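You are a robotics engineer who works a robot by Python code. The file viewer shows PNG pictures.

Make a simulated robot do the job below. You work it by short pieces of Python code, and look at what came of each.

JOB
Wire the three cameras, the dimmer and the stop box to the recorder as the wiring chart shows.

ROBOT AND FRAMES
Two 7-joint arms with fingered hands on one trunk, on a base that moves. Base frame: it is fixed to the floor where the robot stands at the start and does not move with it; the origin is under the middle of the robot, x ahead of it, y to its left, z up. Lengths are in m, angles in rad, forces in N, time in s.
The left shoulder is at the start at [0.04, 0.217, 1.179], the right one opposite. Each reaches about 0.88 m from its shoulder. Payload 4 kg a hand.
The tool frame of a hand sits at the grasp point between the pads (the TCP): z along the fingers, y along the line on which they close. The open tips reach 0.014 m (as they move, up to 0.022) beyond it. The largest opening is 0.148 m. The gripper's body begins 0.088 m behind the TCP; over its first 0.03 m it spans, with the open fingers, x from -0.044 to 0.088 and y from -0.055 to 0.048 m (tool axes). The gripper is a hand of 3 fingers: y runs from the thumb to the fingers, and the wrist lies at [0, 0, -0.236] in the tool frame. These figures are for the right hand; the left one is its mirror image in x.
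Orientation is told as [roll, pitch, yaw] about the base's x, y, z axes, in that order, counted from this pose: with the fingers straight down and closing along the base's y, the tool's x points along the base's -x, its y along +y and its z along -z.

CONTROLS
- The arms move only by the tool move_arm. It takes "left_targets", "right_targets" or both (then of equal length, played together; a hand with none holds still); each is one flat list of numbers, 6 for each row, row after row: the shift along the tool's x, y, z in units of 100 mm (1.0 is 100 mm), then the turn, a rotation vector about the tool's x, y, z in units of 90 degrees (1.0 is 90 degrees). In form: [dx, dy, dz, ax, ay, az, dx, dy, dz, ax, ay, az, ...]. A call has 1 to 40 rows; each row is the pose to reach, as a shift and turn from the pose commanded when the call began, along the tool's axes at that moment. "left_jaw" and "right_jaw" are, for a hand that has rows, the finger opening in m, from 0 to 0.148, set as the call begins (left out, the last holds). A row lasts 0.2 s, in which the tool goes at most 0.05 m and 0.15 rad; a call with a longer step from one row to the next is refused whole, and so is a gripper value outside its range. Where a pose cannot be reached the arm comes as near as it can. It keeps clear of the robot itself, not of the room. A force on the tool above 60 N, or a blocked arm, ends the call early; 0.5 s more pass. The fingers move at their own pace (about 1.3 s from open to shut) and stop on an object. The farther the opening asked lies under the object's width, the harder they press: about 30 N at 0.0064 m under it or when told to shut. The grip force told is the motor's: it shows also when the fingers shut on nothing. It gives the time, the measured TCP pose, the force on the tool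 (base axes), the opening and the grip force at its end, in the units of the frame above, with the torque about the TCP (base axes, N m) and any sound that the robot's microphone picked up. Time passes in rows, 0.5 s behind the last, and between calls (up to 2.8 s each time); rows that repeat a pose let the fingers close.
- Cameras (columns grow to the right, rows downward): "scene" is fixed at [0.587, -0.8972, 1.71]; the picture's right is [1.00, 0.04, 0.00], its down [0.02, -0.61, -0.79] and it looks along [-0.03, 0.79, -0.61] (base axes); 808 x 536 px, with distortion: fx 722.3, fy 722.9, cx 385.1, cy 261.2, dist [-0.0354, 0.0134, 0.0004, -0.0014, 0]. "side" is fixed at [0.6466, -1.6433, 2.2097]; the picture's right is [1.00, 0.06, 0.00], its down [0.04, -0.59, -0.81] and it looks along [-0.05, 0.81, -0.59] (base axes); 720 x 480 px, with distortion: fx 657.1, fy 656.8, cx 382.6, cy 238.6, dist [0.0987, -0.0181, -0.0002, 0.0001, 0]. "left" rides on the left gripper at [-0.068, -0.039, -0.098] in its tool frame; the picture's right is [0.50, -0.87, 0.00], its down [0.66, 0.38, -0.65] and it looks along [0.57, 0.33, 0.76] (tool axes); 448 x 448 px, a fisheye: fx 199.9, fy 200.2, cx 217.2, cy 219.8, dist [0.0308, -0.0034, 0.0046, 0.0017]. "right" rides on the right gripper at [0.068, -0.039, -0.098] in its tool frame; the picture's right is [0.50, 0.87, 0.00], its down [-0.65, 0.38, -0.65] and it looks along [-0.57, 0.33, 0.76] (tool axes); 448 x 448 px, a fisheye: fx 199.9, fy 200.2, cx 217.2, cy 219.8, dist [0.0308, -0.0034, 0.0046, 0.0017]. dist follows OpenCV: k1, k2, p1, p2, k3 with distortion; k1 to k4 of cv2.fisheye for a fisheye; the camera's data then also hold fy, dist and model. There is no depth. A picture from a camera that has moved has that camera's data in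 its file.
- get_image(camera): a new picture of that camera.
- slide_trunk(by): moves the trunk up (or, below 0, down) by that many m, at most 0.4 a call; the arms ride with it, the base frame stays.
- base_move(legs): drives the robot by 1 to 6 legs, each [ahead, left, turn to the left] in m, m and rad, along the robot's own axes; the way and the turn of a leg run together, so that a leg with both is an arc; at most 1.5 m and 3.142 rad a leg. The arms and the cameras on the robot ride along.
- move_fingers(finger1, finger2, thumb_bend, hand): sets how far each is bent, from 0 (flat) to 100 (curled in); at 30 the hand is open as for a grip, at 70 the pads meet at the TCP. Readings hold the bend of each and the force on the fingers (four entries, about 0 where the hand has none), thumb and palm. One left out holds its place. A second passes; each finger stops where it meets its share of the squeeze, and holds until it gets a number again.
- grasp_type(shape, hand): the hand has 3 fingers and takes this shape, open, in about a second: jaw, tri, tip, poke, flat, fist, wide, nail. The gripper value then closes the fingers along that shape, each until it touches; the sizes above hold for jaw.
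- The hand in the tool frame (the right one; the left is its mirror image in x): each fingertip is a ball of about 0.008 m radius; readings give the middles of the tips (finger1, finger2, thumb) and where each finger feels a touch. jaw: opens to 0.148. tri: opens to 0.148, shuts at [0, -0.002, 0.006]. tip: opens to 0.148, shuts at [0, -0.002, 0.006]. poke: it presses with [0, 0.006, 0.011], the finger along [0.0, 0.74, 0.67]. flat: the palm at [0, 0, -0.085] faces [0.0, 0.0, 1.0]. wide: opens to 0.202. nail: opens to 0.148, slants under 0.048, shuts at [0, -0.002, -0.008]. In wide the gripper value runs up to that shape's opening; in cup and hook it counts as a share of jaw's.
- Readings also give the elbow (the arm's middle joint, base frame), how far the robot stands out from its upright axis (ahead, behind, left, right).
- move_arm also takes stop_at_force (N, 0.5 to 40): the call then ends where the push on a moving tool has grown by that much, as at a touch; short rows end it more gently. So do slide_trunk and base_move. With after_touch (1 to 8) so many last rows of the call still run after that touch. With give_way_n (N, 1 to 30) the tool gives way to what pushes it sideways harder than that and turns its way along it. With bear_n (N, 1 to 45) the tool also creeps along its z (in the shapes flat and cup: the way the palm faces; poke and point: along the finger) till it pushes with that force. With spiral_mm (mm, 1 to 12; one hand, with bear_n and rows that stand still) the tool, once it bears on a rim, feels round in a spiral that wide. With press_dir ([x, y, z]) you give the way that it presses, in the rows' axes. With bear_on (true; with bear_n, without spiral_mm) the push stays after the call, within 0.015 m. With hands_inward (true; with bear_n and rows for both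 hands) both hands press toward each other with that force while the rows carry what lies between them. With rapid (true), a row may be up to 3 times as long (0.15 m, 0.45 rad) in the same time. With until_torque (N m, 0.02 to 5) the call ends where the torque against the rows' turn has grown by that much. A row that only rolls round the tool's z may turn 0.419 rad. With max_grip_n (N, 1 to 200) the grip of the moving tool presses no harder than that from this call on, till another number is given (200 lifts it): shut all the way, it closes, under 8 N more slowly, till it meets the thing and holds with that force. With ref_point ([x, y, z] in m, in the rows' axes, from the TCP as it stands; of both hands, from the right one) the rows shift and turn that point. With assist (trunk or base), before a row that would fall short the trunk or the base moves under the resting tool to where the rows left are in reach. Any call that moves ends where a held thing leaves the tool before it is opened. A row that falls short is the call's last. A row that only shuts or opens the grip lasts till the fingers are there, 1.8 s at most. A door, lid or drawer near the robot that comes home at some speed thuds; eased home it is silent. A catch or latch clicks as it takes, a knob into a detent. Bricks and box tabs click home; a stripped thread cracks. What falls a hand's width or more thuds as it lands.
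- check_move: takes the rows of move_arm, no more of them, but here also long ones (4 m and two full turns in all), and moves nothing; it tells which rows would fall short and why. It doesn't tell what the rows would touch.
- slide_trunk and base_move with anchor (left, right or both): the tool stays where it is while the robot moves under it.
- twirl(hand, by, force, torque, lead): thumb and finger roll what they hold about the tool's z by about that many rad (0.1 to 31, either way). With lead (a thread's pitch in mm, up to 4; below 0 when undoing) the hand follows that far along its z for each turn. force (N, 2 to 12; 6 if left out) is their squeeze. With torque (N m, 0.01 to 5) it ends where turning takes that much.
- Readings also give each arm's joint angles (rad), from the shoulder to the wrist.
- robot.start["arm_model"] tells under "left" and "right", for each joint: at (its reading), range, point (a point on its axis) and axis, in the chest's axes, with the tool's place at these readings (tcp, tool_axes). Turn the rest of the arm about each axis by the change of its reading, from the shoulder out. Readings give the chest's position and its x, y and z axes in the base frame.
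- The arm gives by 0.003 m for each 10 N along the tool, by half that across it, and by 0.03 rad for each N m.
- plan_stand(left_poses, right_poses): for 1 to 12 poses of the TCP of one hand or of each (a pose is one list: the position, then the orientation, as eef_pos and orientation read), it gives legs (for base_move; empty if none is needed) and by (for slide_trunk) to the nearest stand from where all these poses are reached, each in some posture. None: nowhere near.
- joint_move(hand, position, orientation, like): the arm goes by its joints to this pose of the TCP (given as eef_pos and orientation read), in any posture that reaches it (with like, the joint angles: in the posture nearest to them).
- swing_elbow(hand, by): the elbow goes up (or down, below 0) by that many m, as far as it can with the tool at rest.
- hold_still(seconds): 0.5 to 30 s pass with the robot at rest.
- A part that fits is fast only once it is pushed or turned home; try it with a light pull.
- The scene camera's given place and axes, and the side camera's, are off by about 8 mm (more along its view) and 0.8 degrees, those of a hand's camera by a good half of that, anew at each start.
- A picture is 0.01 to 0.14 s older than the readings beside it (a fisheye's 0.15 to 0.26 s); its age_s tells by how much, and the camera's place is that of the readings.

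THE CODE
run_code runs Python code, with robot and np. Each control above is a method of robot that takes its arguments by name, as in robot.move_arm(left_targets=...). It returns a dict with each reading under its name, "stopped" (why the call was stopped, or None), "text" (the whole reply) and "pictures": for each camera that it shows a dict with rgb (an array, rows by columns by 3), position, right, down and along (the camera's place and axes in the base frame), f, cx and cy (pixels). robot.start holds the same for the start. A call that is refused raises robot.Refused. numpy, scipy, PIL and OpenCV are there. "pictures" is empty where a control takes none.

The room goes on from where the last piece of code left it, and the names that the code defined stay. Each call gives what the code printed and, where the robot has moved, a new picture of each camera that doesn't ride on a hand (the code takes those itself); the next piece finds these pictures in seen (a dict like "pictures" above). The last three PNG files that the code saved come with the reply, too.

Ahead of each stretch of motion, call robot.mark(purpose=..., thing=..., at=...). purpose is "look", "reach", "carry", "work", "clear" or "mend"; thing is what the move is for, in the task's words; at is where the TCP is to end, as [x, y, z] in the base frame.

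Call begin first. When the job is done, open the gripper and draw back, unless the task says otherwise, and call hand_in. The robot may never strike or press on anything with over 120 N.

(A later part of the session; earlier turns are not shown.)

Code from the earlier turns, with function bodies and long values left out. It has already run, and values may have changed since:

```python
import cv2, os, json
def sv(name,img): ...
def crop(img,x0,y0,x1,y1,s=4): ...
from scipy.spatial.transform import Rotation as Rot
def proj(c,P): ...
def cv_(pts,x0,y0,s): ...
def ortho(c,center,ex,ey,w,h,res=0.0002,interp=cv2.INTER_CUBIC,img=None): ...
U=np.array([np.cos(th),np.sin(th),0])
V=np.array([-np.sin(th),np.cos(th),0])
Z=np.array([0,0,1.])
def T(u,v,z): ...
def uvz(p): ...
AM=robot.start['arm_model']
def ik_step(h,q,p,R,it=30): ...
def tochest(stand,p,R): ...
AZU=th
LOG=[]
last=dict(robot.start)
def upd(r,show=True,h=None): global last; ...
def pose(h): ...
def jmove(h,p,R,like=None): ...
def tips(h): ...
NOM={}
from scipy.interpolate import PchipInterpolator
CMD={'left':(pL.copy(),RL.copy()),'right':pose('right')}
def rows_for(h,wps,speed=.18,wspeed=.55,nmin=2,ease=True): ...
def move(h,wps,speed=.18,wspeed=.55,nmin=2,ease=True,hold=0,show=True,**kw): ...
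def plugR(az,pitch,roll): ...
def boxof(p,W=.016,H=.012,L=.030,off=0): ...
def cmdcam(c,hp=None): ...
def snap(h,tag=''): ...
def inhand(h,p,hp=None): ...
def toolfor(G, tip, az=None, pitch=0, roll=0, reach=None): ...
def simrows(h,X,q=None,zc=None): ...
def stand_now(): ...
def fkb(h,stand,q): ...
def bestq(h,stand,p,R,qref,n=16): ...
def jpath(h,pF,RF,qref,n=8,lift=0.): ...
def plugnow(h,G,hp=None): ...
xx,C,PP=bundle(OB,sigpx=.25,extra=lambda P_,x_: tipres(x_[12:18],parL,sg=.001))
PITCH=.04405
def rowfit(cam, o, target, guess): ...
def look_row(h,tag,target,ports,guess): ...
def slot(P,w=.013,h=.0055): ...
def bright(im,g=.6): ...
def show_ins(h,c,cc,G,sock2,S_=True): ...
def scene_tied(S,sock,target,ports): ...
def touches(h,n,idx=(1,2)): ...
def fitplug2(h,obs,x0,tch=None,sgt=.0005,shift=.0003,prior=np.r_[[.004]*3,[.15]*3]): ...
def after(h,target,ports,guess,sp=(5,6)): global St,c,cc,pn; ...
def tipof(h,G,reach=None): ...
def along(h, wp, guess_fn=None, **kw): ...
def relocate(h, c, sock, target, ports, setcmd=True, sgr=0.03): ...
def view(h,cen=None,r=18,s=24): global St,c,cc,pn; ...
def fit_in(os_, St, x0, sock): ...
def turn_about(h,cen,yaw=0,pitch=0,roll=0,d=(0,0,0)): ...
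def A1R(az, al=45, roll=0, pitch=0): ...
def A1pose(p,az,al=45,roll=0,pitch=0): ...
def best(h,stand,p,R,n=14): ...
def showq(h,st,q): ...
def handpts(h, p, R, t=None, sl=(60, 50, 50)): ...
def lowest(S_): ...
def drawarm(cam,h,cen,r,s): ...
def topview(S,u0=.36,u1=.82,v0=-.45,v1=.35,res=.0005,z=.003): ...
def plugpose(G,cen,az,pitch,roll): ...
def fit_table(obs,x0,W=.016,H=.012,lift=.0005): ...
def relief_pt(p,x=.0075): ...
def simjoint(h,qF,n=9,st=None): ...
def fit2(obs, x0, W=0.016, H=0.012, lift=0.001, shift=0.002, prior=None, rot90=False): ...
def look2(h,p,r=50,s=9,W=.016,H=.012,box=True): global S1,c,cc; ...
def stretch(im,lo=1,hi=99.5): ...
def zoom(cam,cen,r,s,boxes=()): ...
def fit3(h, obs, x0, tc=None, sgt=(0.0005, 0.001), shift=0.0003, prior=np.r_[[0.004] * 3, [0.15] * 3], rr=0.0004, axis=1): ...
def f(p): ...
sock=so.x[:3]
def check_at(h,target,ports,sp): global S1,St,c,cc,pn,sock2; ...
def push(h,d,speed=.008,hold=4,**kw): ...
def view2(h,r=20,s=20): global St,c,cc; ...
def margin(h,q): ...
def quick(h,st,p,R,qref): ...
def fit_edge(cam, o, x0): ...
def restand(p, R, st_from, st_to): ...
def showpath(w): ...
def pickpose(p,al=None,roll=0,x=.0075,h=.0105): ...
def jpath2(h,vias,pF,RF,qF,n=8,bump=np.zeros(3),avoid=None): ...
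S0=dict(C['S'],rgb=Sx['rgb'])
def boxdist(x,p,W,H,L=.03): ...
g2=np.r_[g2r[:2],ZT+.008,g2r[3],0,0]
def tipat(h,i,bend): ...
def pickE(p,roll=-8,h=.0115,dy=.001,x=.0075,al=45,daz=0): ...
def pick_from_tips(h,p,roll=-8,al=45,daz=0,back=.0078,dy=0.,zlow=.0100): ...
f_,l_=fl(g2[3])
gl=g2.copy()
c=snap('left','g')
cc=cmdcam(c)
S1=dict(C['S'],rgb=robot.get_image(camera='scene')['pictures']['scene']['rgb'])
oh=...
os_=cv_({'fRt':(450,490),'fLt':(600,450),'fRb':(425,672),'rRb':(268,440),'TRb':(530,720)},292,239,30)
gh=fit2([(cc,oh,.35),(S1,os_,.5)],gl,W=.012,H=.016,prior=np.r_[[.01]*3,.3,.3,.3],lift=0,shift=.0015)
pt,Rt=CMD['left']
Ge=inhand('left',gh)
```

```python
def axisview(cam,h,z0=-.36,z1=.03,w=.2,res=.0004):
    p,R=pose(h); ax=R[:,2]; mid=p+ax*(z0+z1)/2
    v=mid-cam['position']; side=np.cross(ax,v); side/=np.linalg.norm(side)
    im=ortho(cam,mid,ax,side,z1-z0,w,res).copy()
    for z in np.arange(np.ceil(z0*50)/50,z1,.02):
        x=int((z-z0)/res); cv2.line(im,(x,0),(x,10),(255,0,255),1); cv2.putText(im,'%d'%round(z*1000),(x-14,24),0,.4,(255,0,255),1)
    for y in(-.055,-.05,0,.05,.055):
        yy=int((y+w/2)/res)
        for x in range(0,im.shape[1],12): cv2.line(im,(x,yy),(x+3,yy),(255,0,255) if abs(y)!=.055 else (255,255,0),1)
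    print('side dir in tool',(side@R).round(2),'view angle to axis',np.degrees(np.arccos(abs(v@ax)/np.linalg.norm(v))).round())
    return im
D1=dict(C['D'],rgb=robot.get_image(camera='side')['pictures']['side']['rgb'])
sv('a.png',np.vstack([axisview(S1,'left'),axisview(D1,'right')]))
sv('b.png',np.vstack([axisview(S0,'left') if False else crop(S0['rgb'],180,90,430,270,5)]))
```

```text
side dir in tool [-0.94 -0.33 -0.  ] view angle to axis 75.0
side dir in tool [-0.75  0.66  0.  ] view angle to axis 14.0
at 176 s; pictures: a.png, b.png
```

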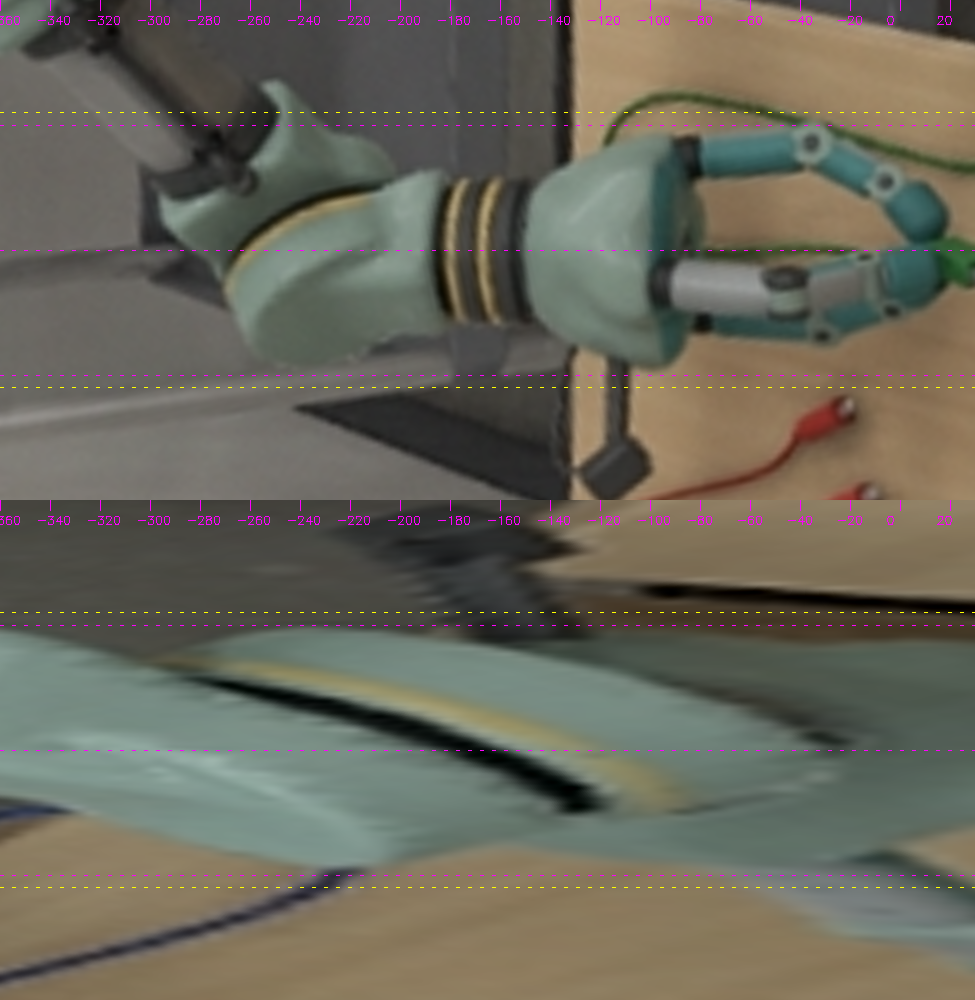

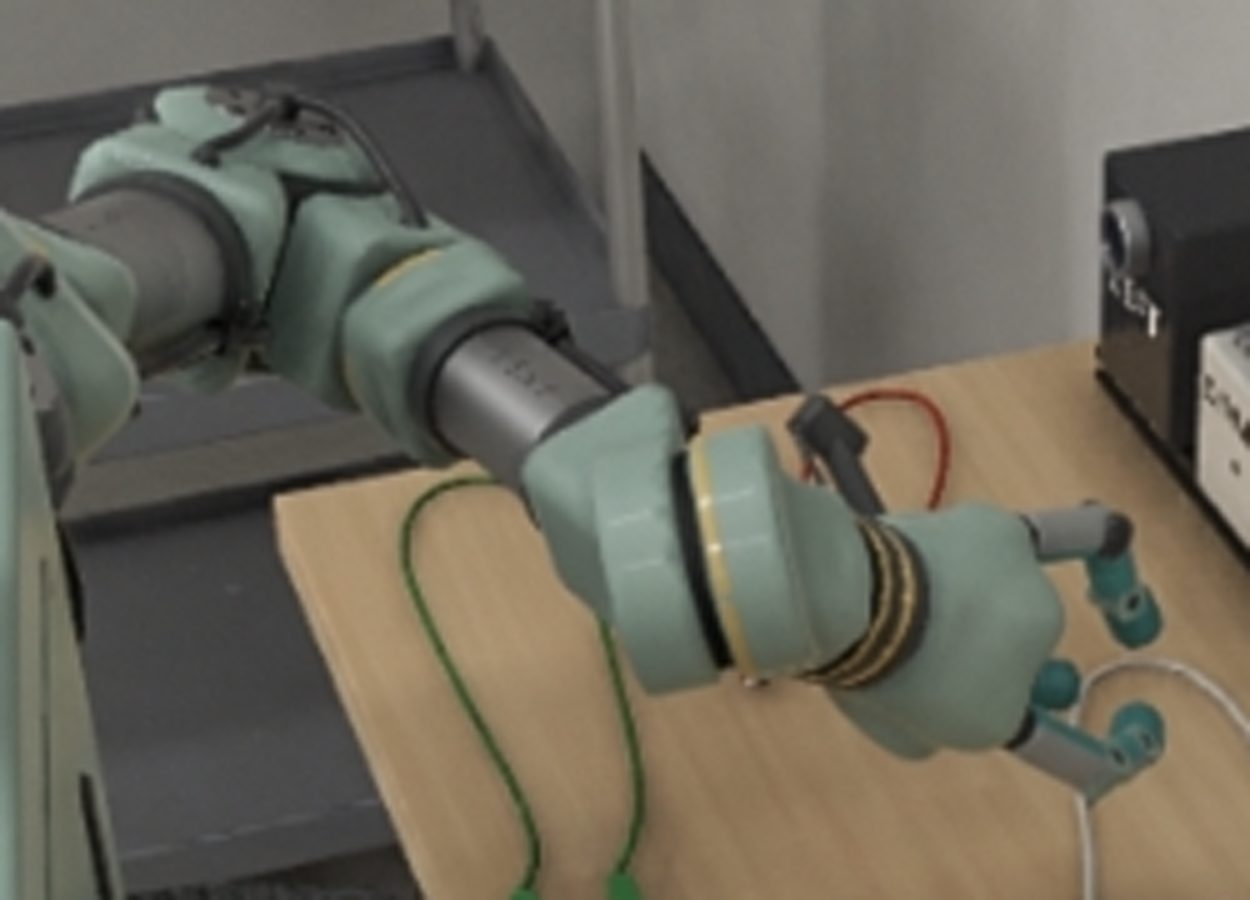

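```python
def circ(cen,ax,r,n=60):
    a=np.cross(ax,[.3,.5,.8]); a/=np.linalg.norm(a); b=np.cross(ax,a); t=np.linspace(0,2*np.pi,n)
    return cen+r*(np.outer(np.cos(t),a)+np.outer(np.sin(t),b))
def wristov(cam,h,q,tcp,r=.045,offs=(-.025,0,.025),R_=55,s=8):
    t,R,pts,axs=fkb(h,stand_now(),np.array(q)); w=pts[5]+(tcp-t)
    uv=proj(cam,w)[0]; x0,y0=int(uv[0])-R_,int(uv[1])-R_
    im=cv2.resize(cam['rgb'][y0:y0+2*R_,x0:x0+2*R_],None,fx=s,fy=s,interpolation=cv2.INTER_CUBIC)
    for o,col in zip(offs,[(255,0,0),(255,0,255),(0,0,255)]):
        q_=((proj(cam,circ(w+o*axs[5],axs[5],r))-[x0,y0]+.5)*s).astype(np.int32); cv2.polylines(im,[q_],False,col,1)
    for a,col in((axs[4],(0,255,0)),(axs[5],(255,0,255)),(axs[6],(255,255,0))):
        q_=((proj(cam,[w,w+.08*a])-[x0,y0]+.5)*s).astype(np.int32); cv2.polylines(im,[q_],False,col,1)
    print('angles',np.degrees(np.arccos([axs[4]@axs[5],axs[5]@axs[6]])),'wrist in tool',R.T@(pts[5]-t))
    return im
r0=[r_ for r_ in LOG if r_.get('clock')==152.6][0]
sv('a.png',np.hstack([wristov(S0,'left',r0['left_joint angles'],np.array(r0['left_eef_pos'])),wristov(S1,'left',last['left_joint angles'],np.array(last['left_eef_pos']))]))
```

```text
angles [59.9859 59.9905] wrist in tool [-0.      0.0001 -0.2357]
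angles [59.9859 59.9905] wrist in tool [ 0.0001 -0.     -0.2357]
at 176 s; pictures: a.png
```

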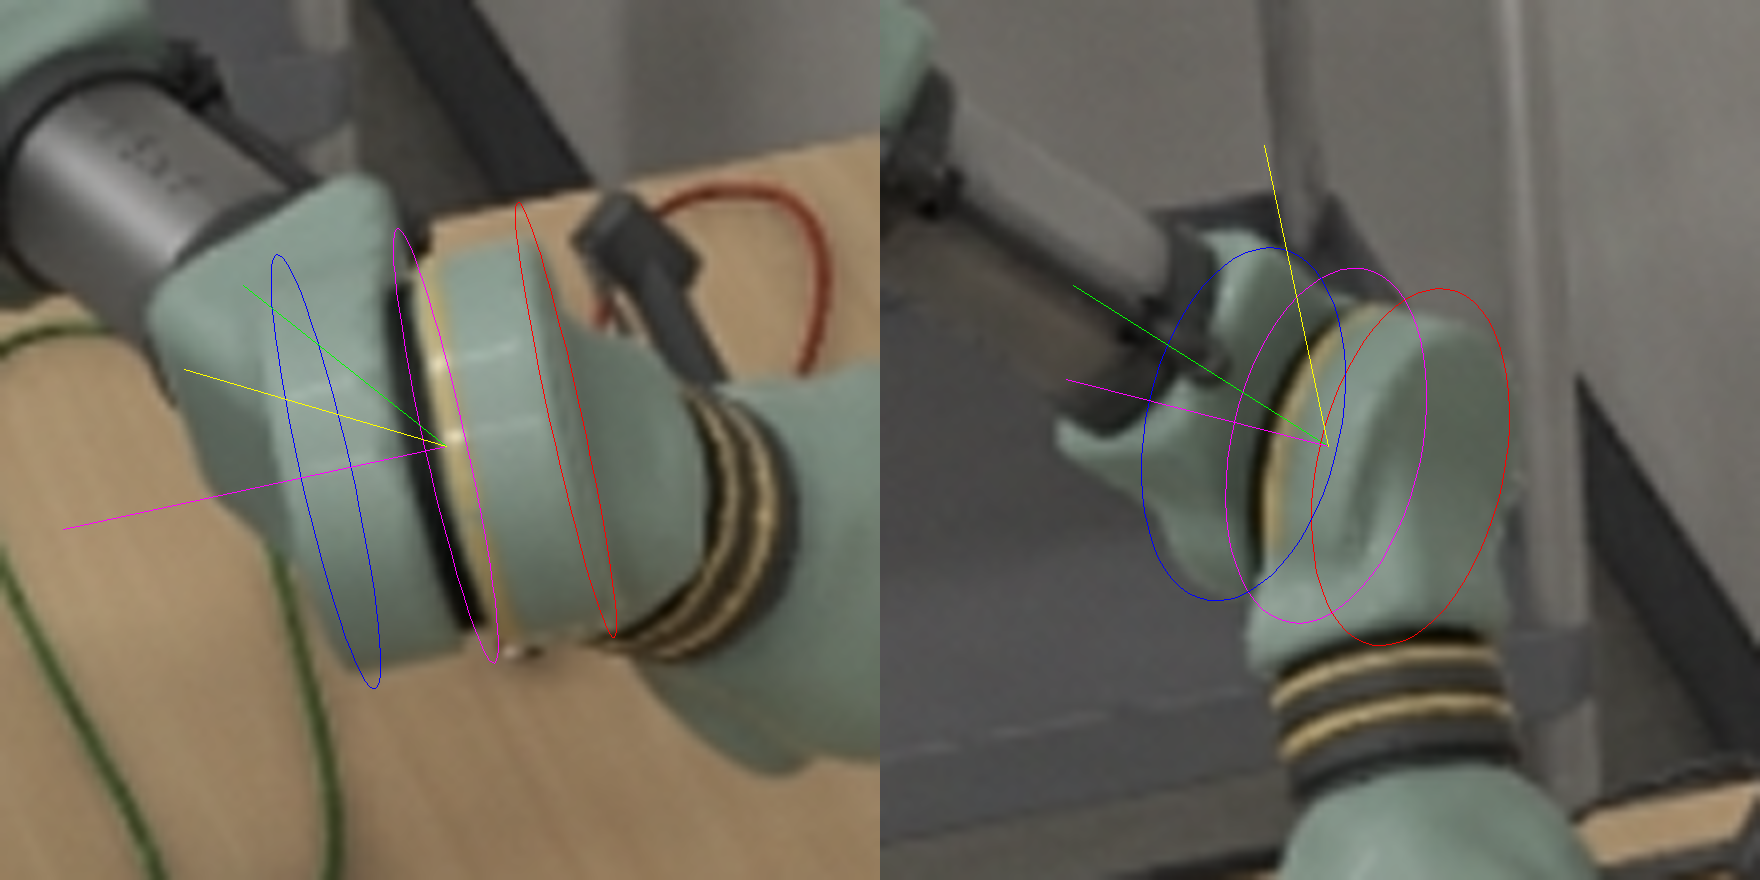

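```python
E2F=np.array([[1,0,0],[0,0,1],[0,-1,0.]])
G=(Ge[0].copy(),Ge[1]@E2F); print(np.linalg.det(G[1]))
sock4=sock.copy(); sock=sock4-2*PITCH*V; print(uvz(sock))
pi6=toolfor(G,sock-.022*U); print(uvz(pi6[0]),'wrist',uvz(pi6[0]-.236*pi6[1][:,2]),'cam',uvz(pi6[0]+pi6[1]@NOM['left'][0]))
st=stand_now()
for s in (st,(st[0],st[1],st[2],1.3),(st[0],st[1],st[2],1.08)):
    b=best('left',s,*pi6,n=24); print(s[3],b)
    for k,(m,q) in b.items():
        t,R,pts,axs=fkb('left',s,np.array(q)); print('   ',k,'elbow',uvz(pts[3]).round(3),'ax6',uvz(axs[5]).round(2),'ax5',uvz(axs[4]).round(2))
print(np.array(AM['left']['range']).round(2).tolist())
```

```text
1.0
[ 0.7802 -0.1372  0.8343]
[ 0.7089 -0.1461  0.836 ] wrist [ 0.5363 -0.3067  0.8466] cam [ 0.6668 -0.2381  0.9102]
1.182 {1: (np.float64(0.61), [0.35, 0.21, -0.67, 1.5, 1.4, 1.87, -0.66]), -1: (np.float64(0.4), [0.66, 0.41, -1.27, 1.5, 0.26, -2.47, -1.97])}
    1 elbow [ 0.333 -0.116  0.853] ax6 [-0.72  0.08  0.69] ax5 [-0.7   0.71 -0.08]
    -1 elbow [ 0.415 -0.066  0.916] ax6 [-0.91  0.24 -0.33] ax5 [-0.37  0.91  0.17]
1.3 {1: (np.float64(0.65), [0.7, 0.25, -1.61, 0.96, 1.92, 2.21, -0.1]), -1: (np.float64(0.65), [0.68, 0.25, -1.55, 0.96, 0.28, -2.19, -1.72])}
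    1 elbow [ 0.418 -0.125  1.025] ax6 [-0.4  -0.24  0.88] ax5 [-0.36  0.71  0.6 ]
    -1 elbow [ 0.414 -0.125  1.022] ax6 [-0.95  0.28 -0.12] ax5 [-0.39  0.72  0.58]
1.08 {1: (np.float64(0.61), [0.4, 0.21, -0.6, 1.79, 1.39, 1.97, -1.04]), -1: (np.float64(0.13), [0.73, 0.47, -1.16, 1.79, 0.46, -2.73, -2.04])}
    1 elbow [ 0.351 -0.117  0.759] ax6 [-0.87  0.23  0.44] ax5 [-0.61  0.68 -0.41]
    -1 elbow [ 0.433 -0.047  0.838] ax6 [-0.9   0.21 -0.38] ax5 [-0.29  0.95 -0.1 ]
[[-1.15, 2.97], [-0.4, 2.57], [-2.57, 2.57], [0.03, 2.51], [-2.86, 2.86], [-2.86, 2.86], [-3.0, 3.0]]
at 176 s; pictures: none, as the robot has not moved
```

```python
BY=.11; st2=(st[0],st[1],st[2],st[3]+BY)
q0=np.array(last['left_joint angles']); qF=bestq('left',st2,*pi6,np.array([0.7,0.25,-1.61,0.96,1.92,2.21,-0.1])); print(qF.round(2))
simjoint('left',qF,st=st2)
save=CMD['left']; CMD['left']=(save[0]+BY*Z,save[1])
def slerp(R0_,R1,s): return Rot.from_rotvec(s*Rot.from_matrix(R1@R0_.T).as_rotvec()).as_matrix()@R0_
R0_=save[1]; 
w=[(T(.50,-.06,.94),slerp(R0_,pi6[1],.35)),(T(.60,-.14,.90),slerp(R0_,pi6[1],.75)),(pi6[0]-.025*U+.012*Z,pi6[1]),pi6]
X=rows_for('left',w,speed=.14,wspeed=.6); print(len(X),np.degrees(Rot.from_matrix(pi6[1]@R0_.T).magnitude()))
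simrows('left',X,zc=st2[3])
CMD['left']=save
```

```text
[ 0.71  0.27 -1.6   1.01  1.89  2.25 -0.15]
0.00 tcp [0.441 0.068 0.96 ] wrist [0.45 0.23 1.13] elbow [0.24 0.21 1.31]
0.12 tcp [ 0.482 -0.018  0.98 ] wrist [0.47 0.2  1.06] elbow [0.26 0.2  1.25]
0.25 tcp [ 0.537 -0.07   1.016] wrist [0.48 0.16 0.99] elbow [0.29 0.18 1.19]
0.38 tcp [ 0.599 -0.088  1.044] wrist [0.5  0.1  0.94] elbow [0.32 0.15 1.14]
0.50 tcp [ 0.658 -0.083  1.048] wrist [0.52 0.03 0.9 ] elbow [0.34 0.11 1.1 ]
0.62 tcp [ 0.705 -0.074  1.021] wrist [ 0.53 -0.05  0.87] elbow [0.37 0.06 1.06]
0.75 tcp [ 0.733 -0.076  0.968] wrist [ 0.54 -0.13  0.85] elbow [0.39 0.01 1.04]
0.88 tcp [ 0.735 -0.1    0.901] wrist [ 0.54 -0.22  0.84] elbow [ 0.41 -0.06  1.02]
1.00 tcp [ 0.709 -0.146  0.836] wrist [ 0.54 -0.31  0.85] elbow [ 0.42 -0.12  1.02]
22 119.2737086063988
2 [ 0.33  1.74 -1.1   1.87 -0.83  0.8  -2.01] e 0.0001 elbow [0.23 0.21 1.33] wrist [0.43 0.17 1.14] ax6z -0.10
5 [-0.1   1.79 -0.74  2.22 -1.96  0.24 -0.53] e 0.0001 elbow [0.26 0.2  1.35] wrist [0.4  0.07 1.15] ax6z 0.35
8 [-0.38  1.08 -0.04  2.46 -2.84  1.37 -0.61] e 0.0495 elbow [0.19 0.17 1.12] wrist [ 0.38 -0.04  1.13] ax6z 0.47
11 [ 1.75  0.29 -2.55  2.49 -2.84  1.85  1.17] e 0.1643 elbow [ 0.54 -0.12  1.33] wrist [ 0.39 -0.26  1.15] ax6z 0.67
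14 [ 1.61 -0.02 -2.55  2.17 -2.84  1.98  1.19] e 0.1658 elbow [ 0.54 -0.23  1.28] wrist [ 0.39 -0.34  1.07] ax6z 0.71
17 [ 1.34 -0.08 -2.55  1.57 -2.84  2.2   0.81] e 0.1595 elbow [ 0.52 -0.25  1.19] wrist [ 0.46 -0.4   0.96] ax6z 0.81
20 [ 1.18 -0.08 -2.55  1.16 -2.84  2.13  0.63] e 0.1572 elbow [ 0.5  -0.24  1.13] wrist [ 0.52 -0.4   0.9 ] ax6z 0.86
21 [ 1.15 -0.07 -2.55  1.06 -2.84  2.08  0.6 ] e 0.1531 elbow [ 0.49 -0.24  1.12] wrist [ 0.53 -0.39  0.89] ax6z 0.87
at 176 s; pictures: none, as the robot has not moved
```

```python
def jointlike(h,st,q0,qF,Rstart,pF,RF,Ppts,n=8):
    # orientations from the joint-space line, positions along the given polyline (s -> point)
    R0_=fkb(h,st,q0)[1]; dr=Rot.from_matrix(Rstart@R0_.T).as_rotvec(); F=PchipInterpolator([a for a,b in Ppts],np.array([b for a,b in Ppts])); w=[]
    for s in np.linspace(0,1,n+1)[1:-1]:
        R=fkb(h,st,q0*(1-s)+qF*s)[1]; w.append((F(s),Rot.from_rotvec(dr*(1-s)).as_matrix()@R))
    return w+[(pF,RF)]
save=CMD['left']; CMD['left']=(save[0]+BY*Z,save[1])
pA=pi6[0]-.022*U+.012*Z
w=jointlike('left',st2,q0,qF,save[1],pA,pi6[1],[(0,CMD['left'][0]),(.25,T(.50,-.06,.97)),(.5,T(.585,-.11,.985)),(.75,T(.655,-.135,.955)),(1,pA)])+[pi6]
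for p,R in w: print(uvz(p).round(3),'wrist',uvz(p-.236*R[:,2]).round(3),'cam',uvz(p+R@NOM['left'][0]).round(3),'plug az/pitch/roll',np.degrees(plugnow('left',G,(p,R))[3:]-[AZU,0,0]).round())
X=rows_for('left',w,speed=.14,wspeed=.6); print(len(X))
simrows('left',X,zc=st2[3])
CMD['left']=save
```

```text
[ 0.467 -0.01   0.963] wrist [0.453 0.213 1.039] cam [0.541 0.089 0.986] plug az/pitch/roll [ -61.   16. -123.]
[ 0.5  -0.06  0.97] wrist [0.447 0.169 0.947] cam [0.544 0.045 0.917] plug az/pitch/roll [ -36.   21. -161.]
[ 0.543 -0.088  0.979] wrist [0.446 0.1   0.874] cam [ 0.547 -0.025  0.871] plug az/pitch/roll [-18.  14. 160.]
[ 0.585 -0.11   0.985] wrist [0.444 0.004 0.833] cam [ 0.551 -0.112  0.864] plug az/pitch/roll [-12.   4. 124.]
[ 0.624 -0.125  0.976] wrist [ 0.449 -0.098  0.82 ] cam [ 0.565 -0.188  0.885] plug az/pitch/roll [-12.  -2.  90.]
[ 0.655 -0.135  0.955] wrist [ 0.46  -0.19   0.834] cam [ 0.588 -0.235  0.921] plug az/pitch/roll [-13.  -2.  57.]
[ 0.675 -0.142  0.914] wrist [ 0.48  -0.261  0.854] cam [ 0.615 -0.249  0.94 ] plug az/pitch/roll [-9. -1. 26.]
[ 0.687 -0.146  0.848] wrist [ 0.514 -0.307  0.859] cam [ 0.645 -0.238  0.922] plug az/pitch/roll [ 0. -0.  0.]
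[ 0.709 -0.146  0.836] wrist [ 0.536 -0.307  0.847] cam [ 0.667 -0.238  0.91 ] plug az/pitch/roll [ 0. -0.  0.]
135
2 [ 0.35  1.63 -1.09  1.54 -0.82  1.33 -2.29] e 0.0001 elbow [0.25 0.21 1.29] wrist [0.46 0.23 1.11] ax6z -0.05
5 [ 0.34  1.6  -1.11  1.52 -0.75  1.36 -2.25] e 0.0001 elbow [0.25 0.21 1.28] wrist [0.46 0.23 1.09] ax6z -0.08
8 [ 0.33  1.56 -1.12  1.5  -0.67  1.4  -2.21] e 0.0002 elbow [0.26 0.21 1.27] wrist [0.46 0.22 1.07] ax6z -0.11
11 [ 0.31  1.51 -1.13  1.48 -0.58  1.43 -2.16] e 0.0002 elbow [0.26 0.2  1.25] wrist [0.45 0.22 1.05] ax6z -0.13
14 [ 0.3   1.47 -1.14  1.46 -0.48  1.46 -2.12] e 0.0002 elbow [0.26 0.2  1.24] wrist [0.45 0.21 1.03] ax6z -0.15
17 [ 0.28  1.41 -1.14  1.42 -0.39  1.51 -2.06] e 0.0000 elbow [0.27 0.2  1.21] wrist [0.45 0.2  1.  ] ax6z -0.15
20 [ 0.27  1.34 -1.15  1.39 -0.32  1.58 -1.99] e 0.0000 elbow [0.27 0.19 1.19] wrist [0.45 0.18 0.97] ax6z -0.15
23 [ 0.26  1.27 -1.16  1.35 -0.24  1.64 -1.92] e 0.0000 elbow [0.28 0.18 1.17] wrist [0.45 0.17 0.95] ax6z -0.15
26 [ 0.25  1.2  -1.16  1.32 -0.15  1.7  -1.83] e 0.0000 elbow [0.28 0.17 1.14] wrist [0.45 0.15 0.92] ax6z -0.13
29 [ 0.25  1.12 -1.17  1.29 -0.06  1.76 -1.72] e 0.0000 elbow [0.28 0.15 1.12] wrist [0.45 0.12 0.89] ax6z -0.11
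32 [ 0.25  1.05 -1.17  1.27  0.03  1.8  -1.62] e 0.0000 elbow [0.29 0.14 1.1 ] wrist [0.45 0.09 0.87] ax6z -0.08
35 [ 0.26  0.98 -1.18  1.27  0.15  1.82 -1.51] e 0.0000 elbow [0.29 0.12 1.08] wrist [0.44 0.06 0.85] ax6z -0.04
38 [ 0.26  0.91 -1.18  1.29  0.28  1.83 -1.4 ] e 0.0000 elbow [0.29 0.11 1.06] wrist [0.44 0.02 0.84] ax6z 0.03
41 [ 0.27  0.82 -1.18  1.28  0.39  1.87 -1.29] e 0.0000 elbow [0.3  0.08 1.04] wrist [ 0.45 -0.02  0.83] ax6z 0.10
44 [ 0.28  0.74 -1.18  1.3   0.55  1.9  -1.16] e 0.0000 elbow [0.3  0.06 1.02] wrist [ 0.45 -0.07  0.82] ax6z 0.21
47 [ 0.29  0.7  -1.19  1.32  0.63  1.89 -1.1 ] e 0.0000 elbow [0.31 0.05 1.01] wrist [ 0.45 -0.1   0.82] ax6z 0.27
50 [ 0.3   0.68 -1.18  1.26  0.59  1.91 -1.09] e 0.0001 elbow [0.31 0.04 1.01] wrist [ 0.46 -0.09  0.81] ax6z 0.23
53 [ 0.32  0.65 -1.16  1.13  0.46  1.96 -1.08] e 0.0000 elbow [0.32 0.03 1.01] wrist [ 0.47 -0.08  0.8 ] ax6z 0.13
56 [ 0.36  0.59 -1.11  0.91  0.23  2.07 -1.1 ] e 0.0000 elbow [0.33 0.01 1.  ] wrist [ 0.5  -0.06  0.79] ax6z -0.02
59 [ 0.44  0.5  -1.    0.56 -0.18  2.33 -1.19] e 0.0001 elbow [ 0.36 -0.02  1.  ] wrist [ 0.54 -0.02  0.78] ax6z -0.18
62 [ 0.55  0.4  -0.57  0.21 -1.14  2.79 -1.56] e 0.0125 elbow [ 0.4  -0.06  1.01] wrist [0.57 0.01 0.8 ] ax6z -0.17
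65 [ 0.63  0.49 -0.81  0.23 -1.28  2.84 -1.93] e 0.0300 elbow [ 0.41 -0.03  1.04] wrist [0.6  0.05 0.84] ax6z -0.08
68 [ 0.75  0.57 -1.13  0.22 -1.3   2.84 -2.22] e 0.0238 elbow [ 0.43 -0.01  1.07] wrist [0.63 0.08 0.9 ] ax6z 0.06
71 [ 0.88  0.62 -1.26  0.23 -1.28  2.61 -2.28] e 0.0022 elbow [ 0.45 -0.    1.1 ] wrist [0.67 0.1  0.96] ax6z 0.05
74 [ 0.78  0.91 -0.99  0.94 -1.16  1.79 -1.74] e 0.0000 elbow [0.4  0.09 1.13] wrist [0.66 0.09 1.03] ax6z -0.39
77 [ 0.76  1.08 -0.96  1.39 -1.3   1.33 -1.46] e 0.0000 elbow [0.37 0.13 1.17] wrist [0.63 0.06 1.1 ] ax6z -0.38
80 [ 0.8   1.19 -1.04  1.76 -1.7   1.01 -1.05] e 0.0001 elbow [0.35 0.16 1.19] wrist [0.59 0.01 1.15] ax6z -0.08
83 [ 0.87  1.21 -1.18  2.05 -2.42  1.02 -0.58] e 0.0000 elbow [0.35 0.16 1.2 ] wrist [ 0.53 -0.05  1.16] ax6z 0.49
86 [ 1.42  1.12 -1.97  2.26 -2.84  1.27 -0.1 ] e 0.1085 elbow [0.4  0.14 1.26] wrist [ 0.48 -0.11  1.15] ax6z 0.79
89 [ 1.87  0.38 -2.55  2.4  -2.84  1.74  0.6 ] e 0.1781 elbow [ 0.53 -0.08  1.37] wrist [ 0.43 -0.25  1.17] ax6z 0.78
92 [ 1.81 -0.18 -2.55  2.41 -2.84  1.97  0.94] e 0.2510 elbow [ 0.51 -0.29  1.35] wrist [ 0.34 -0.34  1.14] ax6z 0.67
95 [ 1.69 -0.37 -2.55  2.33 -2.84  2.17  0.87] e 0.3070 elbow [ 0.49 -0.35  1.31] wrist [ 0.3  -0.37  1.1 ] ax6z 0.65
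98 [ 1.58 -0.38 -2.55  2.17 -2.84  2.36  0.64] e 0.3197 elbow [ 0.48 -0.35  1.27] wrist [ 0.3  -0.4   1.07] ax6z 0.69
101 [ 1.51 -0.38 -2.55  2.03 -2.84  2.49  0.43] e 0.3371 elbow [ 0.48 -0.35  1.25] wrist [ 0.31 -0.43  1.04] ax6z 0.73
104 [ 1.45 -0.38 -2.55  1.92 -2.84  2.58  0.28] e 0.3564 elbow [ 0.48 -0.35  1.23] wrist [ 0.32 -0.44  1.02] ax6z 0.75
107 [ 1.42 -0.38 -2.55  1.84 -2.84  2.63  0.18] e 0.3720 elbow [ 0.48 -0.35  1.22] wrist [ 0.33 -0.45  1.01] ax6z 0.77
110 [ 1.41 -0.38 -2.55  1.8  -2.84  2.65  0.13] e 0.3799 elbow [ 0.48 -0.35  1.22] wrist [ 0.33 -0.46  1.  ] ax6z 0.78
113 [ 1.4  -0.38 -2.55  1.79 -2.84  2.63  0.16] e 0.3725 elbow [ 0.48 -0.35  1.21] wrist [ 0.34 -0.46  1.  ] ax6z 0.79
116 [ 1.4  -0.38 -2.55  1.75 -2.84  2.56  0.29] e 0.3477 elbow [ 0.48 -0.35  1.21] wrist [ 0.34 -0.47  1.  ] ax6z 0.80
119 [ 1.38 -0.32 -2.55  1.65 -2.84  2.48  0.4 ] e 0.3063 elbow [ 0.49 -0.33  1.21] wrist [ 0.38 -0.47  0.99] ax6z 0.82
122 [ 1.35 -0.24 -2.55  1.54 -2.84  2.41  0.46] e 0.2631 elbow [ 0.5  -0.3   1.19] wrist [ 0.43 -0.45  0.97] ax6z 0.83
125 [ 1.31 -0.16 -2.55  1.43 -2.84  2.32  0.55] e 0.2150 elbow [ 0.5  -0.28  1.18] wrist [ 0.46 -0.43  0.95] ax6z 0.84
128 [ 1.27 -0.11 -2.55  1.34 -2.84  2.24  0.63] e 0.1773 elbow [ 0.5  -0.26  1.16] wrist [ 0.49 -0.41  0.93] ax6z 0.85
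131 [ 1.22 -0.08 -2.55  1.25 -2.84  2.18  0.65] e 0.1603 elbow [ 0.5  -0.25  1.15] wrist [ 0.5  -0.4   0.91] ax6z 0.85
134 [ 1.15 -0.07 -2.55  1.06 -2.84  2.08  0.6 ] e 0.1531 elbow [ 0.49 -0.24  1.12] wrist [ 0.53 -0.39  0.89] ax6z 0.87
at 176 s; pictures: none, as the robot has not moved
```

```python
def simj(h,st,q0,qF,G=None,n=9):
    for s in np.linspace(0,1,n):
        t,R,pts,axs=fkb(h,st,q0*(1-s)+qF*s)
        print('%.2f'%s,'tcp',uvz(t).round(3),'wrist',uvz(pts[5]).round(2),'elbow',uvz(pts[3]).round(2),'ax6z %.2f'%axs[5][2],'' if G is None else np.degrees(plugnow(h,G,(t,R))[3:]-[AZU,0,0]).round())
for BY in(.0,.06,.1):
    st2=(st[0],st[1],st[2],st[3]+BY); pA=pi6[0]-.03*U+.035*Z
    qF=bestq('left',st2,pA,pi6[1],np.array([0.68,0.25,-1.55,0.96,0.28,-2.19,-1.72])); print(BY,qF.round(2))
    simj('left',st2,q0,qF,G)
    q,e=ik_step('left',qF,*tochest(st2,pi6[0]+.045*U,pi6[1]),60); t,R,pts,axs=fkb('left',st2,q); print('  home',q.round(2),e,'elbow',uvz(pts[3]).round(2),'ax6z',axs[5][2].round(2))
```

```text
0.0 [ 0.5   0.4  -1.03  1.71  0.02 -2.43 -2.25]
0.00 tcp [0.441 0.068 0.85 ] wrist [0.45 0.23 1.02] elbow [0.24 0.21 1.2 ] ax6z -0.00 [-85.  -3. -95.]
0.12 tcp [0.527 0.03  0.793] wrist [0.47 0.18 0.96] elbow [0.26 0.2  1.15] ax6z -0.18 [-80.  -4. -76.]
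0.25 tcp [ 0.61  -0.007  0.764] wrist [0.49 0.13 0.92] elbow [0.28 0.19 1.09] ax6z -0.33 [-72.  -4. -59.]
0.38 tcp [ 0.68  -0.036  0.758] wrist [0.5  0.06 0.88] elbow [0.3  0.17 1.05] ax6z -0.45 [-61.  -2. -45.]
0.50 tcp [ 0.726 -0.056  0.765] wrist [ 0.52 -0.01  0.86] elbow [0.32 0.13 1.  ] ax6z -0.54 [-48.   1. -33.]
0.62 tcp [ 0.746 -0.072  0.779] wrist [ 0.52 -0.09  0.85] elbow [0.34 0.09 0.96] ax6z -0.58 [-35.   2. -25.]
0.75 tcp [ 0.74  -0.089  0.799] wrist [ 0.52 -0.16  0.85] elbow [0.35 0.05 0.93] ax6z -0.59 [-22.   3. -17.]
0.88 tcp [ 0.715 -0.112  0.828] wrist [ 0.52 -0.24  0.86] elbow [ 0.37 -0.    0.9 ] ax6z -0.57 [-10.   2.  -9.]
1.00 tcp [ 0.679 -0.146  0.871] wrist [ 0.51 -0.31  0.88] elbow [ 0.37 -0.06  0.89] ax6z -0.53 [-0.  0. -0.]
  home [ 0.69  0.36 -1.2   1.32  0.09 -2.21 -2.13] 5.566822062805054e-05 elbow [ 0.43 -0.09  0.92] ax6z -0.45
0.06 [ 0.48  0.37 -1.11  1.51 -0.01 -2.34 -2.11]
0.00 tcp [0.441 0.068 0.91 ] wrist [0.45 0.23 1.08] elbow [0.24 0.21 1.26] ax6z -0.00 [-85.  -3. -95.]
0.12 tcp [0.524 0.039 0.847] wrist [0.47 0.19 1.02] elbow [0.26 0.2  1.21] ax6z -0.16 [-79.  -4. -78.]
0.25 tcp [0.605 0.01  0.808] wrist [0.49 0.14 0.97] elbow [0.28 0.19 1.15] ax6z -0.29 [-70.  -5. -62.]
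0.38 tcp [ 0.673 -0.014  0.79 ] wrist [0.5  0.07 0.93] elbow [0.3  0.16 1.1 ] ax6z -0.40 [-58.  -4. -48.]
0.50 tcp [ 0.718 -0.032  0.785] wrist [0.51 0.   0.9 ] elbow [0.32 0.13 1.06] ax6z -0.47 [-45.  -2. -37.]
0.62 tcp [ 0.738 -0.049  0.789] wrist [ 0.52 -0.07  0.88] elbow [0.34 0.09 1.02] ax6z -0.50 [-33.  -0. -28.]
0.75 tcp [ 0.734 -0.07   0.803] wrist [ 0.52 -0.15  0.87] elbow [0.35 0.04 0.98] ax6z -0.51 [-20.   0. -19.]
0.88 tcp [ 0.712 -0.102  0.829] wrist [ 0.52 -0.23  0.87] elbow [ 0.36 -0.01  0.96] ax6z -0.48 [ -9.   0. -10.]
1.00 tcp [ 0.679 -0.146  0.871] wrist [ 0.51 -0.31  0.88] elbow [ 0.37 -0.07  0.94] ax6z -0.43 [-0. -0. -0.]
  home [ 0.69  0.28 -1.29  1.06  0.05 -2.08 -2.02] 2.2871801808287197e-06 elbow [ 0.42 -0.11  0.97] ax6z -0.36
0.1 [ 0.53  0.36 -1.25  1.36  0.1  -2.36 -1.92]
0.00 tcp [0.441 0.068 0.95 ] wrist [0.45 0.23 1.12] elbow [0.24 0.21 1.3 ] ax6z -0.00 [-85.  -3. -95.]
0.12 tcp [0.524 0.045 0.882] wrist [0.47 0.2  1.06] elbow [0.26 0.2  1.24] ax6z -0.15 [-77.  -5. -79.]
0.25 tcp [0.603 0.025 0.836] wrist [0.49 0.14 1.  ] elbow [0.28 0.19 1.19] ax6z -0.27 [-66.  -5. -65.]
0.38 tcp [0.667 0.009 0.807] wrist [0.5  0.08 0.95] elbow [0.31 0.16 1.14] ax6z -0.35 [-53.  -5. -53.]
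0.50 tcp [ 0.709 -0.005  0.791] wrist [0.51 0.02 0.92] elbow [0.33 0.13 1.09] ax6z -0.39 [-40.  -4. -42.]
0.62 tcp [ 0.727 -0.022  0.788] wrist [ 0.52 -0.06  0.89] elbow [0.34 0.08 1.06] ax6z -0.41 [-27.  -3. -33.]
0.75 tcp [ 0.723 -0.049  0.798] wrist [ 0.52 -0.14  0.88] elbow [0.36 0.03 1.02] ax6z -0.39 [-16.  -2. -23.]
0.88 tcp [ 0.705 -0.089  0.825] wrist [ 0.52 -0.22  0.87] elbow [ 0.37 -0.02  1.  ] ax6z -0.35 [ -7.  -1. -12.]
1.00 tcp [ 0.679 -0.146  0.871] wrist [ 0.51 -0.31  0.88] elbow [ 0.38 -0.08  0.99] ax6z -0.29 [ 0.  0. -0.]
  home [ 0.74  0.2  -1.49  0.83  0.16 -2.   -1.86] 4.2913763294619934e-05 elbow [ 0.43 -0.14  1.02] ax6z -0.24
at 176 s; pictures: none, as the robot has not moved
```

```python
for BY,pA,Rr in((.08,T(.60,-.17,1.0),pi6[1]),(.08,T(.58,-.16,.96),slerp(CMD['left'][1],pi6[1],.72)),(.08,T(.60,-.16,.95),slerp(CMD['left'][1],pi6[1],.8))):
    st2=(st[0],st[1],st[2],st[3]+BY)
    qF=bestq('left',st2,pA,Rr,np.array([0.4,0.6,-1.1,1.8,-0.3,-1.8,-2.2])); print(BY,qF.round(2))
    simj('left',st2,q0,qF,G)
    q=qF
    for s in np.linspace(0,1,6)[1:]:
        q,e=ik_step('left',q,*tochest(st2,pA*(1-s)+pi6[0]*s,slerp(Rr,pi6[1],s)),60)
    t,R,pts,axs=fkb('left',st2,q); print('  pre',q.round(2),e,'elbow',uvz(pts[3]).round(2),'ax6z',axs[5][2].round(2))
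```

```text
0.08 [ 0.29  0.28 -0.87  2.03 -0.28 -2.45 -2.59]
0.00 tcp [0.441 0.068 0.93 ] wrist [0.45 0.23 1.1 ] elbow [0.24 0.21 1.28] ax6z -0.00 [-85.  -3. -95.]
0.12 tcp [0.515 0.01  0.868] wrist [0.47 0.17 1.04] elbow [0.26 0.2  1.22] ax6z -0.19 [-85.  -4. -75.]
0.25 tcp [ 0.589 -0.053  0.841] wrist [0.48 0.1  0.99] elbow [0.28 0.19 1.16] ax6z -0.36 [-81.  -4. -55.]
0.38 tcp [ 0.651 -0.107  0.844] wrist [0.48 0.02 0.96] elbow [0.3  0.16 1.11] ax6z -0.51 [-72.  -2. -38.]
0.50 tcp [ 0.691 -0.145  0.868] wrist [ 0.48 -0.06  0.94] elbow [0.31 0.12 1.06] ax6z -0.63 [-61.   1. -25.]
0.62 tcp [ 0.705 -0.164  0.9  ] wrist [ 0.47 -0.14  0.94] elbow [0.32 0.08 1.01] ax6z -0.71 [-47.   4. -15.]
0.75 tcp [ 0.693 -0.169  0.933] wrist [ 0.46 -0.21  0.95] elbow [0.32 0.03 0.97] ax6z -0.75 [-31.   6.  -9.]
0.88 tcp [ 0.655 -0.169  0.965] wrist [ 0.45 -0.28  0.98] elbow [ 0.32 -0.03  0.95] ax6z -0.75 [-15.   4.  -5.]
1.00 tcp [ 0.6  -0.17  1.  ] wrist [ 0.43 -0.33  1.01] elbow [ 0.31 -0.09  0.93] ax6z -0.72 [-0.  0. -0.]
  pre [ 0.46  0.25 -0.98  1.17 -0.31 -1.99 -2.18] 6.560559741359508e-05 elbow [ 0.36 -0.11  0.95] ax6z -0.49
0.08 [ 0.18  0.44 -0.66  2.41  0.36 -2.41 -2.65]
0.00 tcp [0.441 0.068 0.93 ] wrist [0.45 0.23 1.1 ] elbow [0.24 0.21 1.28] ax6z -0.00 [-85.  -3. -95.]
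0.12 tcp [ 0.516 -0.009  0.89 ] wrist [0.47 0.16 1.05] elbow [0.26 0.2  1.23] ax6z -0.24 [-84.   1. -75.]
0.25 tcp [ 0.583 -0.08   0.881] wrist [0.48 0.08 1.01] elbow [0.28 0.19 1.18] ax6z -0.43 [-79.   4. -59.]
0.38 tcp [ 0.634 -0.132  0.892] wrist [0.47 0.01 0.99] elbow [0.29 0.17 1.12] ax6z -0.56 [-70.   7. -47.]
0.50 tcp [ 0.663 -0.162  0.908] wrist [ 0.47 -0.06  0.99] elbow [0.3  0.14 1.08] ax6z -0.63 [-59.   9. -40.]
0.62 tcp [ 0.668 -0.173  0.92 ] wrist [ 0.45 -0.12  1.  ] elbow [0.3  0.11 1.03] ax6z -0.64 [-47.   7. -36.]
0.75 tcp [ 0.652 -0.174  0.93 ] wrist [ 0.43 -0.18  1.02] elbow [0.3  0.07 0.99] ax6z -0.60 [-36.   2. -33.]
0.88 tcp [ 0.62  -0.17   0.941] wrist [ 0.41 -0.21  1.05] elbow [0.29 0.02 0.96] ax6z -0.53 [-27.  -6. -30.]
1.00 tcp [ 0.58 -0.16  0.96] wrist [ 0.39 -0.24  1.08] elbow [ 0.29 -0.03  0.93] ax6z -0.45 [-21. -16. -24.]
  pre [ 0.45  0.24 -0.96  1.17 -0.34 -1.97 -2.2 ] 1.4840014365836334e-05 elbow [ 0.36 -0.12  0.95] ax6z -0.5
0.08 [ 0.22  0.42 -0.77  2.24  0.13 -2.33 -2.62]
0.00 tcp [0.441 0.068 0.93 ] wrist [0.45 0.23 1.1 ] elbow [0.24 0.21 1.28] ax6z -0.00 [-85.  -3. -95.]
0.12 tcp [0.513 0.001 0.882] wrist [0.47 0.17 1.04] elbow [0.26 0.2  1.23] ax6z -0.21 [-84.  -1. -76.]
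0.25 tcp [ 0.581 -0.065  0.864] wrist [0.48 0.09 1.  ] elbow [0.28 0.19 1.17] ax6z -0.39 [-80.   1. -59.]
0.38 tcp [ 0.635 -0.117  0.868] wrist [0.48 0.02 0.98] elbow [0.29 0.17 1.12] ax6z -0.53 [-71.   3. -45.]
0.50 tcp [ 0.669 -0.149  0.883] wrist [ 0.47 -0.05  0.97] elbow [0.3  0.14 1.07] ax6z -0.62 [-60.   5. -36.]
0.62 tcp [ 0.681 -0.163  0.899] wrist [ 0.46 -0.12  0.97] elbow [0.3  0.1  1.03] ax6z -0.66 [-48.   5. -30.]
0.75 tcp [ 0.67  -0.167  0.913] wrist [ 0.45 -0.18  0.99] elbow [0.3  0.06 0.99] ax6z -0.65 [-35.   2. -26.]
0.88 tcp [ 0.641 -0.164  0.929] wrist [ 0.43 -0.23  1.01] elbow [0.3  0.01 0.96] ax6z -0.60 [-24.  -4. -22.]
1.00 tcp [ 0.6  -0.16  0.95] wrist [ 0.41 -0.27  1.04] elbow [ 0.29 -0.04  0.93] ax6z -0.53 [-14. -12. -16.]
  pre [ 0.44  0.23 -0.94  1.17 -0.36 -1.96 -2.21] 3.979878980403807e-06 elbow [ 0.36 -0.12  0.95] ax6z -0.51
at 176 s; pictures: none, as the robot has not moved
```

```python
BY=.08; st2=(st[0],st[1],st[2],st[3]+BY); pA=T(.60,-.16,.962); Rr=slerp(CMD['left'][1],pi6[1],.8)
r=upd(robot.slide_trunk(by=BY)); st=stand_now(); print(st)
CMD['right']=(CMD['right'][0]+BY*Z,CMD['right'][1])
q0=np.array(last['left_joint angles']); qF=bestq('left',st,pA,Rr,np.array([0.22,0.42,-0.77,2.24,0.13,-2.33,-2.62])); print(qF.round(2))
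r=jmove('left',pA,Rr,like=qF); CMD['left']=(pA,Rr); tips('left')
print(uvz(last['left_elbow']) if 'left_elbow' in last else [k for k in last])
c=snap('left','c'); sv('b.png',cv2.resize(c['rgb'],None,fx=2,fy=2,interpolation=cv2.INTER_CUBIC))
```

```text
t 177.4 left uvz [0.4458 0.066  0.927 ] F [-0.2  0.6  0.4] w 0.0083 gf 6.2 q [ 0.4   1.68 -1.15  1.57 -0.88  1.29 -2.33]
t 177.4 right uvz [ 0.365  -0.8237  1.1107] F [-0.3  0.1  0.6] w 0.1478 gf 0.0 q [ 1.32  1.9  -1.32  2.08  2.56 -1.23 -1.64]
(0.2455, -0.2841, 0.259, 1.2622)
[ 0.23  0.41 -0.75  2.27  0.15 -2.37 -2.63]
Traceback (most recent call last):
  File "code161", line 5, in <module>
    r=jmove('left',pA,Rr,like=qF); CMD['left']=(pA,Rr); tips('left')
  File "code15", line 4, in jmove
    return upd(robot.joint_move(**kw),h=h)
               ~~~~~~~~~~~~~~~~^^^^^^
Refused: it found no way there; nothing moved
at 177 s; pictures: scene, side
```

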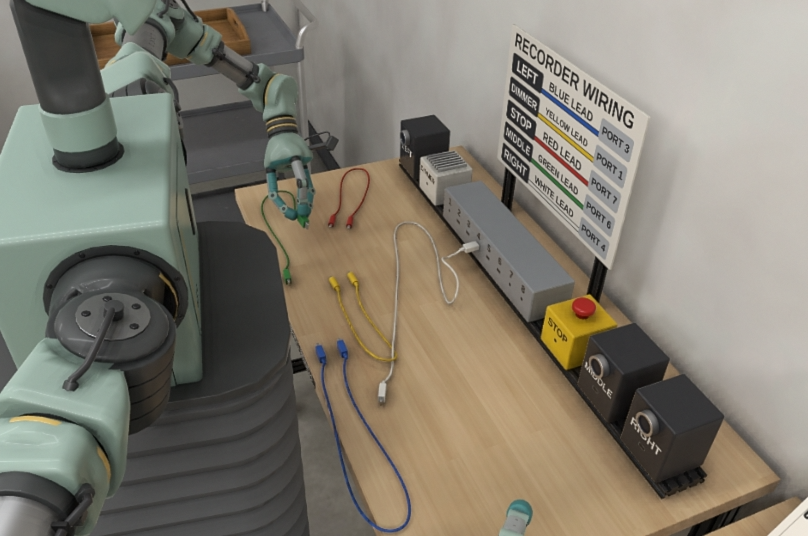

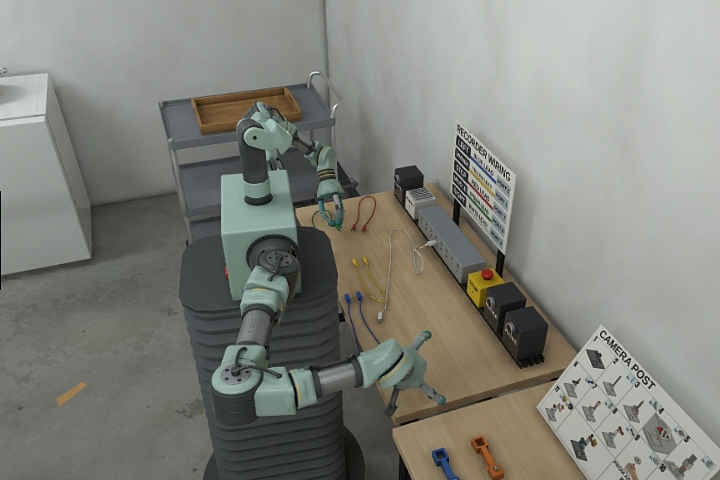

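```python
CMD['left']=(CMD['left'][0]+BY*Z,CMD['left'][1]); print(uvz(CMD['left'][0]))
q0=np.array(last['left_joint angles'])
def pathstats(h,st,q0,qF,n=17):
    P=[];E=[]
    for s in np.linspace(0,1,n):
        t,R,pts,axs=fkb(h,st,q0*(1-s)+qF*s); P.append(t); E.append(pts[3])
    P=np.array(P); d=P[-1]-P[0]; d/=np.linalg.norm(d); off=np.linalg.norm(np.cross(P-P[0],d),axis=1).max()
    return min(P[0,2],P[-1,2])-P[:,2].min(),off,P[:,2].min(),np.array(E)[:,2].min(),(P@U).max()
res=[]
for fr in(.45,.6,.75):
  for pA in(T(.60,-.10,.93),T(.63,-.14,.93),T(.63,-.14,.90),T(.58,-.14,.95)):
    Rr=slerp(CMD['left'][1],pi6[1],fr)
    for ref in([0.4,0.9,-1.2,1.9,0.0,-1.3,-2.2],[0.7,0.7,-1.5,1.9,0.5,-1.5,-2.2]):
        q,e=ik_step('left',np.array(ref),*tochest(st,pA,Rr),80)
        if e<1e-3 and q[5]<0: print(fr,uvz(pA),q.round(2),'dip %.3f off %.3f minz %.3f elbow %.2f umax %.2f'%pathstats('left',st,q0,q))
```

```text
[0.4456 0.0657 0.9269]
0.45 [ 0.6  -0.1   0.93] [ 0.8   1.26 -1.27  2.32  0.85 -1.33 -2.55] dip 0.003 off 0.061 minz 0.927 elbow 1.17 umax 0.65
0.45 [ 0.6  -0.1   0.93] [ 1.    1.27 -1.5   2.32  0.82 -1.29 -2.49] dip 0.004 off 0.054 minz 0.926 elbow 1.19 umax 0.65
0.45 [ 0.63 -0.14  0.93] [ 0.87  1.11 -1.27  2.24  0.93 -1.45 -2.53] dip 0.005 off 0.073 minz 0.925 elbow 1.15 umax 0.68
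0.45 [ 0.63 -0.14  0.93] [ 1.04  1.12 -1.48  2.24  0.9  -1.39 -2.46] dip 0.006 off 0.064 minz 0.924 elbow 1.17 umax 0.67
0.45 [ 0.63 -0.14  0.9 ] [ 0.82  1.09 -1.3   2.19  0.83 -1.38 -2.53] dip 0.000 off 0.069 minz 0.900 elbow 1.14 umax 0.67
0.45 [ 0.63 -0.14  0.9 ] [ 0.99  1.1  -1.51  2.19  0.79 -1.33 -2.45] dip 0.000 off 0.059 minz 0.900 elbow 1.16 umax 0.67
0.45 [ 0.58 -0.14  0.95] [ 0.77  1.16 -1.17  2.44  0.97 -1.62 -2.41] dip 0.004 off 0.084 minz 0.926 elbow 1.15 umax 0.65
0.45 [ 0.58 -0.14  0.95] [ 0.97  1.18 -1.42  2.44  0.93 -1.56 -2.34] dip 0.004 off 0.076 minz 0.926 elbow 1.17 umax 0.65
0.6 [ 0.6  -0.1   0.93] [ 0.54  1.04 -1.08  2.38  0.71 -1.92 -2.29] dip 0.021 off 0.055 minz 0.909 elbow 1.09 umax 0.66
0.6 [ 0.6  -0.1   0.93] [ 0.78  1.09 -1.38  2.38  0.72 -1.9  -2.14] dip 0.024 off 0.054 minz 0.906 elbow 1.13 umax 0.65
0.6 [ 0.63 -0.14  0.93] [ 0.6   0.89 -1.06  2.29  0.77 -2.02 -2.31] dip 0.023 off 0.070 minz 0.907 elbow 1.07 umax 0.68
0.6 [ 0.63 -0.14  0.93] [ 0.83  0.94 -1.36  2.29  0.8  -1.99 -2.14] dip 0.026 off 0.068 minz 0.904 elbow 1.11 umax 0.67
0.6 [ 0.63 -0.14  0.9 ] [ 0.57  0.88 -1.11  2.22  0.66 -1.92 -2.33] dip 0.013 off 0.064 minz 0.887 elbow 1.06 umax 0.68
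0.6 [ 0.63 -0.14  0.9 ] [ 0.79  0.93 -1.39  2.22  0.69 -1.91 -2.16] dip 0.021 off 0.062 minz 0.880 elbow 1.10 umax 0.67
0.6 [ 0.58 -0.14  0.95] [ 0.48  0.88 -0.96  2.48  0.87 -2.28 -2.2 ] dip 0.022 off 0.090 minz 0.908 elbow 1.05 umax 0.66
0.6 [ 0.58 -0.14  0.95] [ 0.74  0.95 -1.29  2.48  0.91 -2.25 -2.  ] dip 0.023 off 0.090 minz 0.907 elbow 1.10 umax 0.65
0.75 [ 0.6  -0.1   0.93] [ 0.32  0.78 -0.94  2.3   0.45 -2.3  -2.27] dip 0.050 off 0.070 minz 0.880 elbow 1.01 umax 0.67
0.75 [ 0.6  -0.1   0.93] [ 0.54  0.86 -1.23  2.3   0.63 -2.43 -1.98] dip 0.059 off 0.088 minz 0.871 elbow 1.05 umax 0.66
0.75 [ 0.63 -0.14  0.93] [ 0.41  0.65 -0.95  2.2   0.46 -2.33 -2.32] dip 0.052 off 0.081 minz 0.878 elbow 0.99 umax 0.69
0.75 [ 0.63 -0.14  0.93] [ 0.6   0.73 -1.21  2.2   0.67 -2.46 -2.02] dip 0.062 off 0.100 minz 0.868 elbow 1.03 umax 0.68
0.75 [ 0.63 -0.14  0.9 ] [ 0.4   0.65 -1.01  2.12  0.37 -2.22 -2.31] dip 0.036 off 0.076 minz 0.864 elbow 0.99 umax 0.69
0.75 [ 0.63 -0.14  0.9 ] [ 0.59  0.72 -1.27  2.12  0.57 -2.35 -2.02] dip 0.052 off 0.093 minz 0.848 elbow 1.03 umax 0.68
0.75 [ 0.58 -0.14  0.95] [ 0.27  0.6  -0.85  2.38  0.46 -2.51 -2.34] dip 0.053 off 0.099 minz 0.877 elbow 0.97 umax 0.66
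0.75 [ 0.58 -0.14  0.95] [ 0.4   0.68 -1.04  2.38  0.69 -2.69 -2.03] dip 0.056 off 0.118 minz 0.874 elbow 0.99 umax 0.66
at 177 s; pictures: none, as the robot has not moved
```

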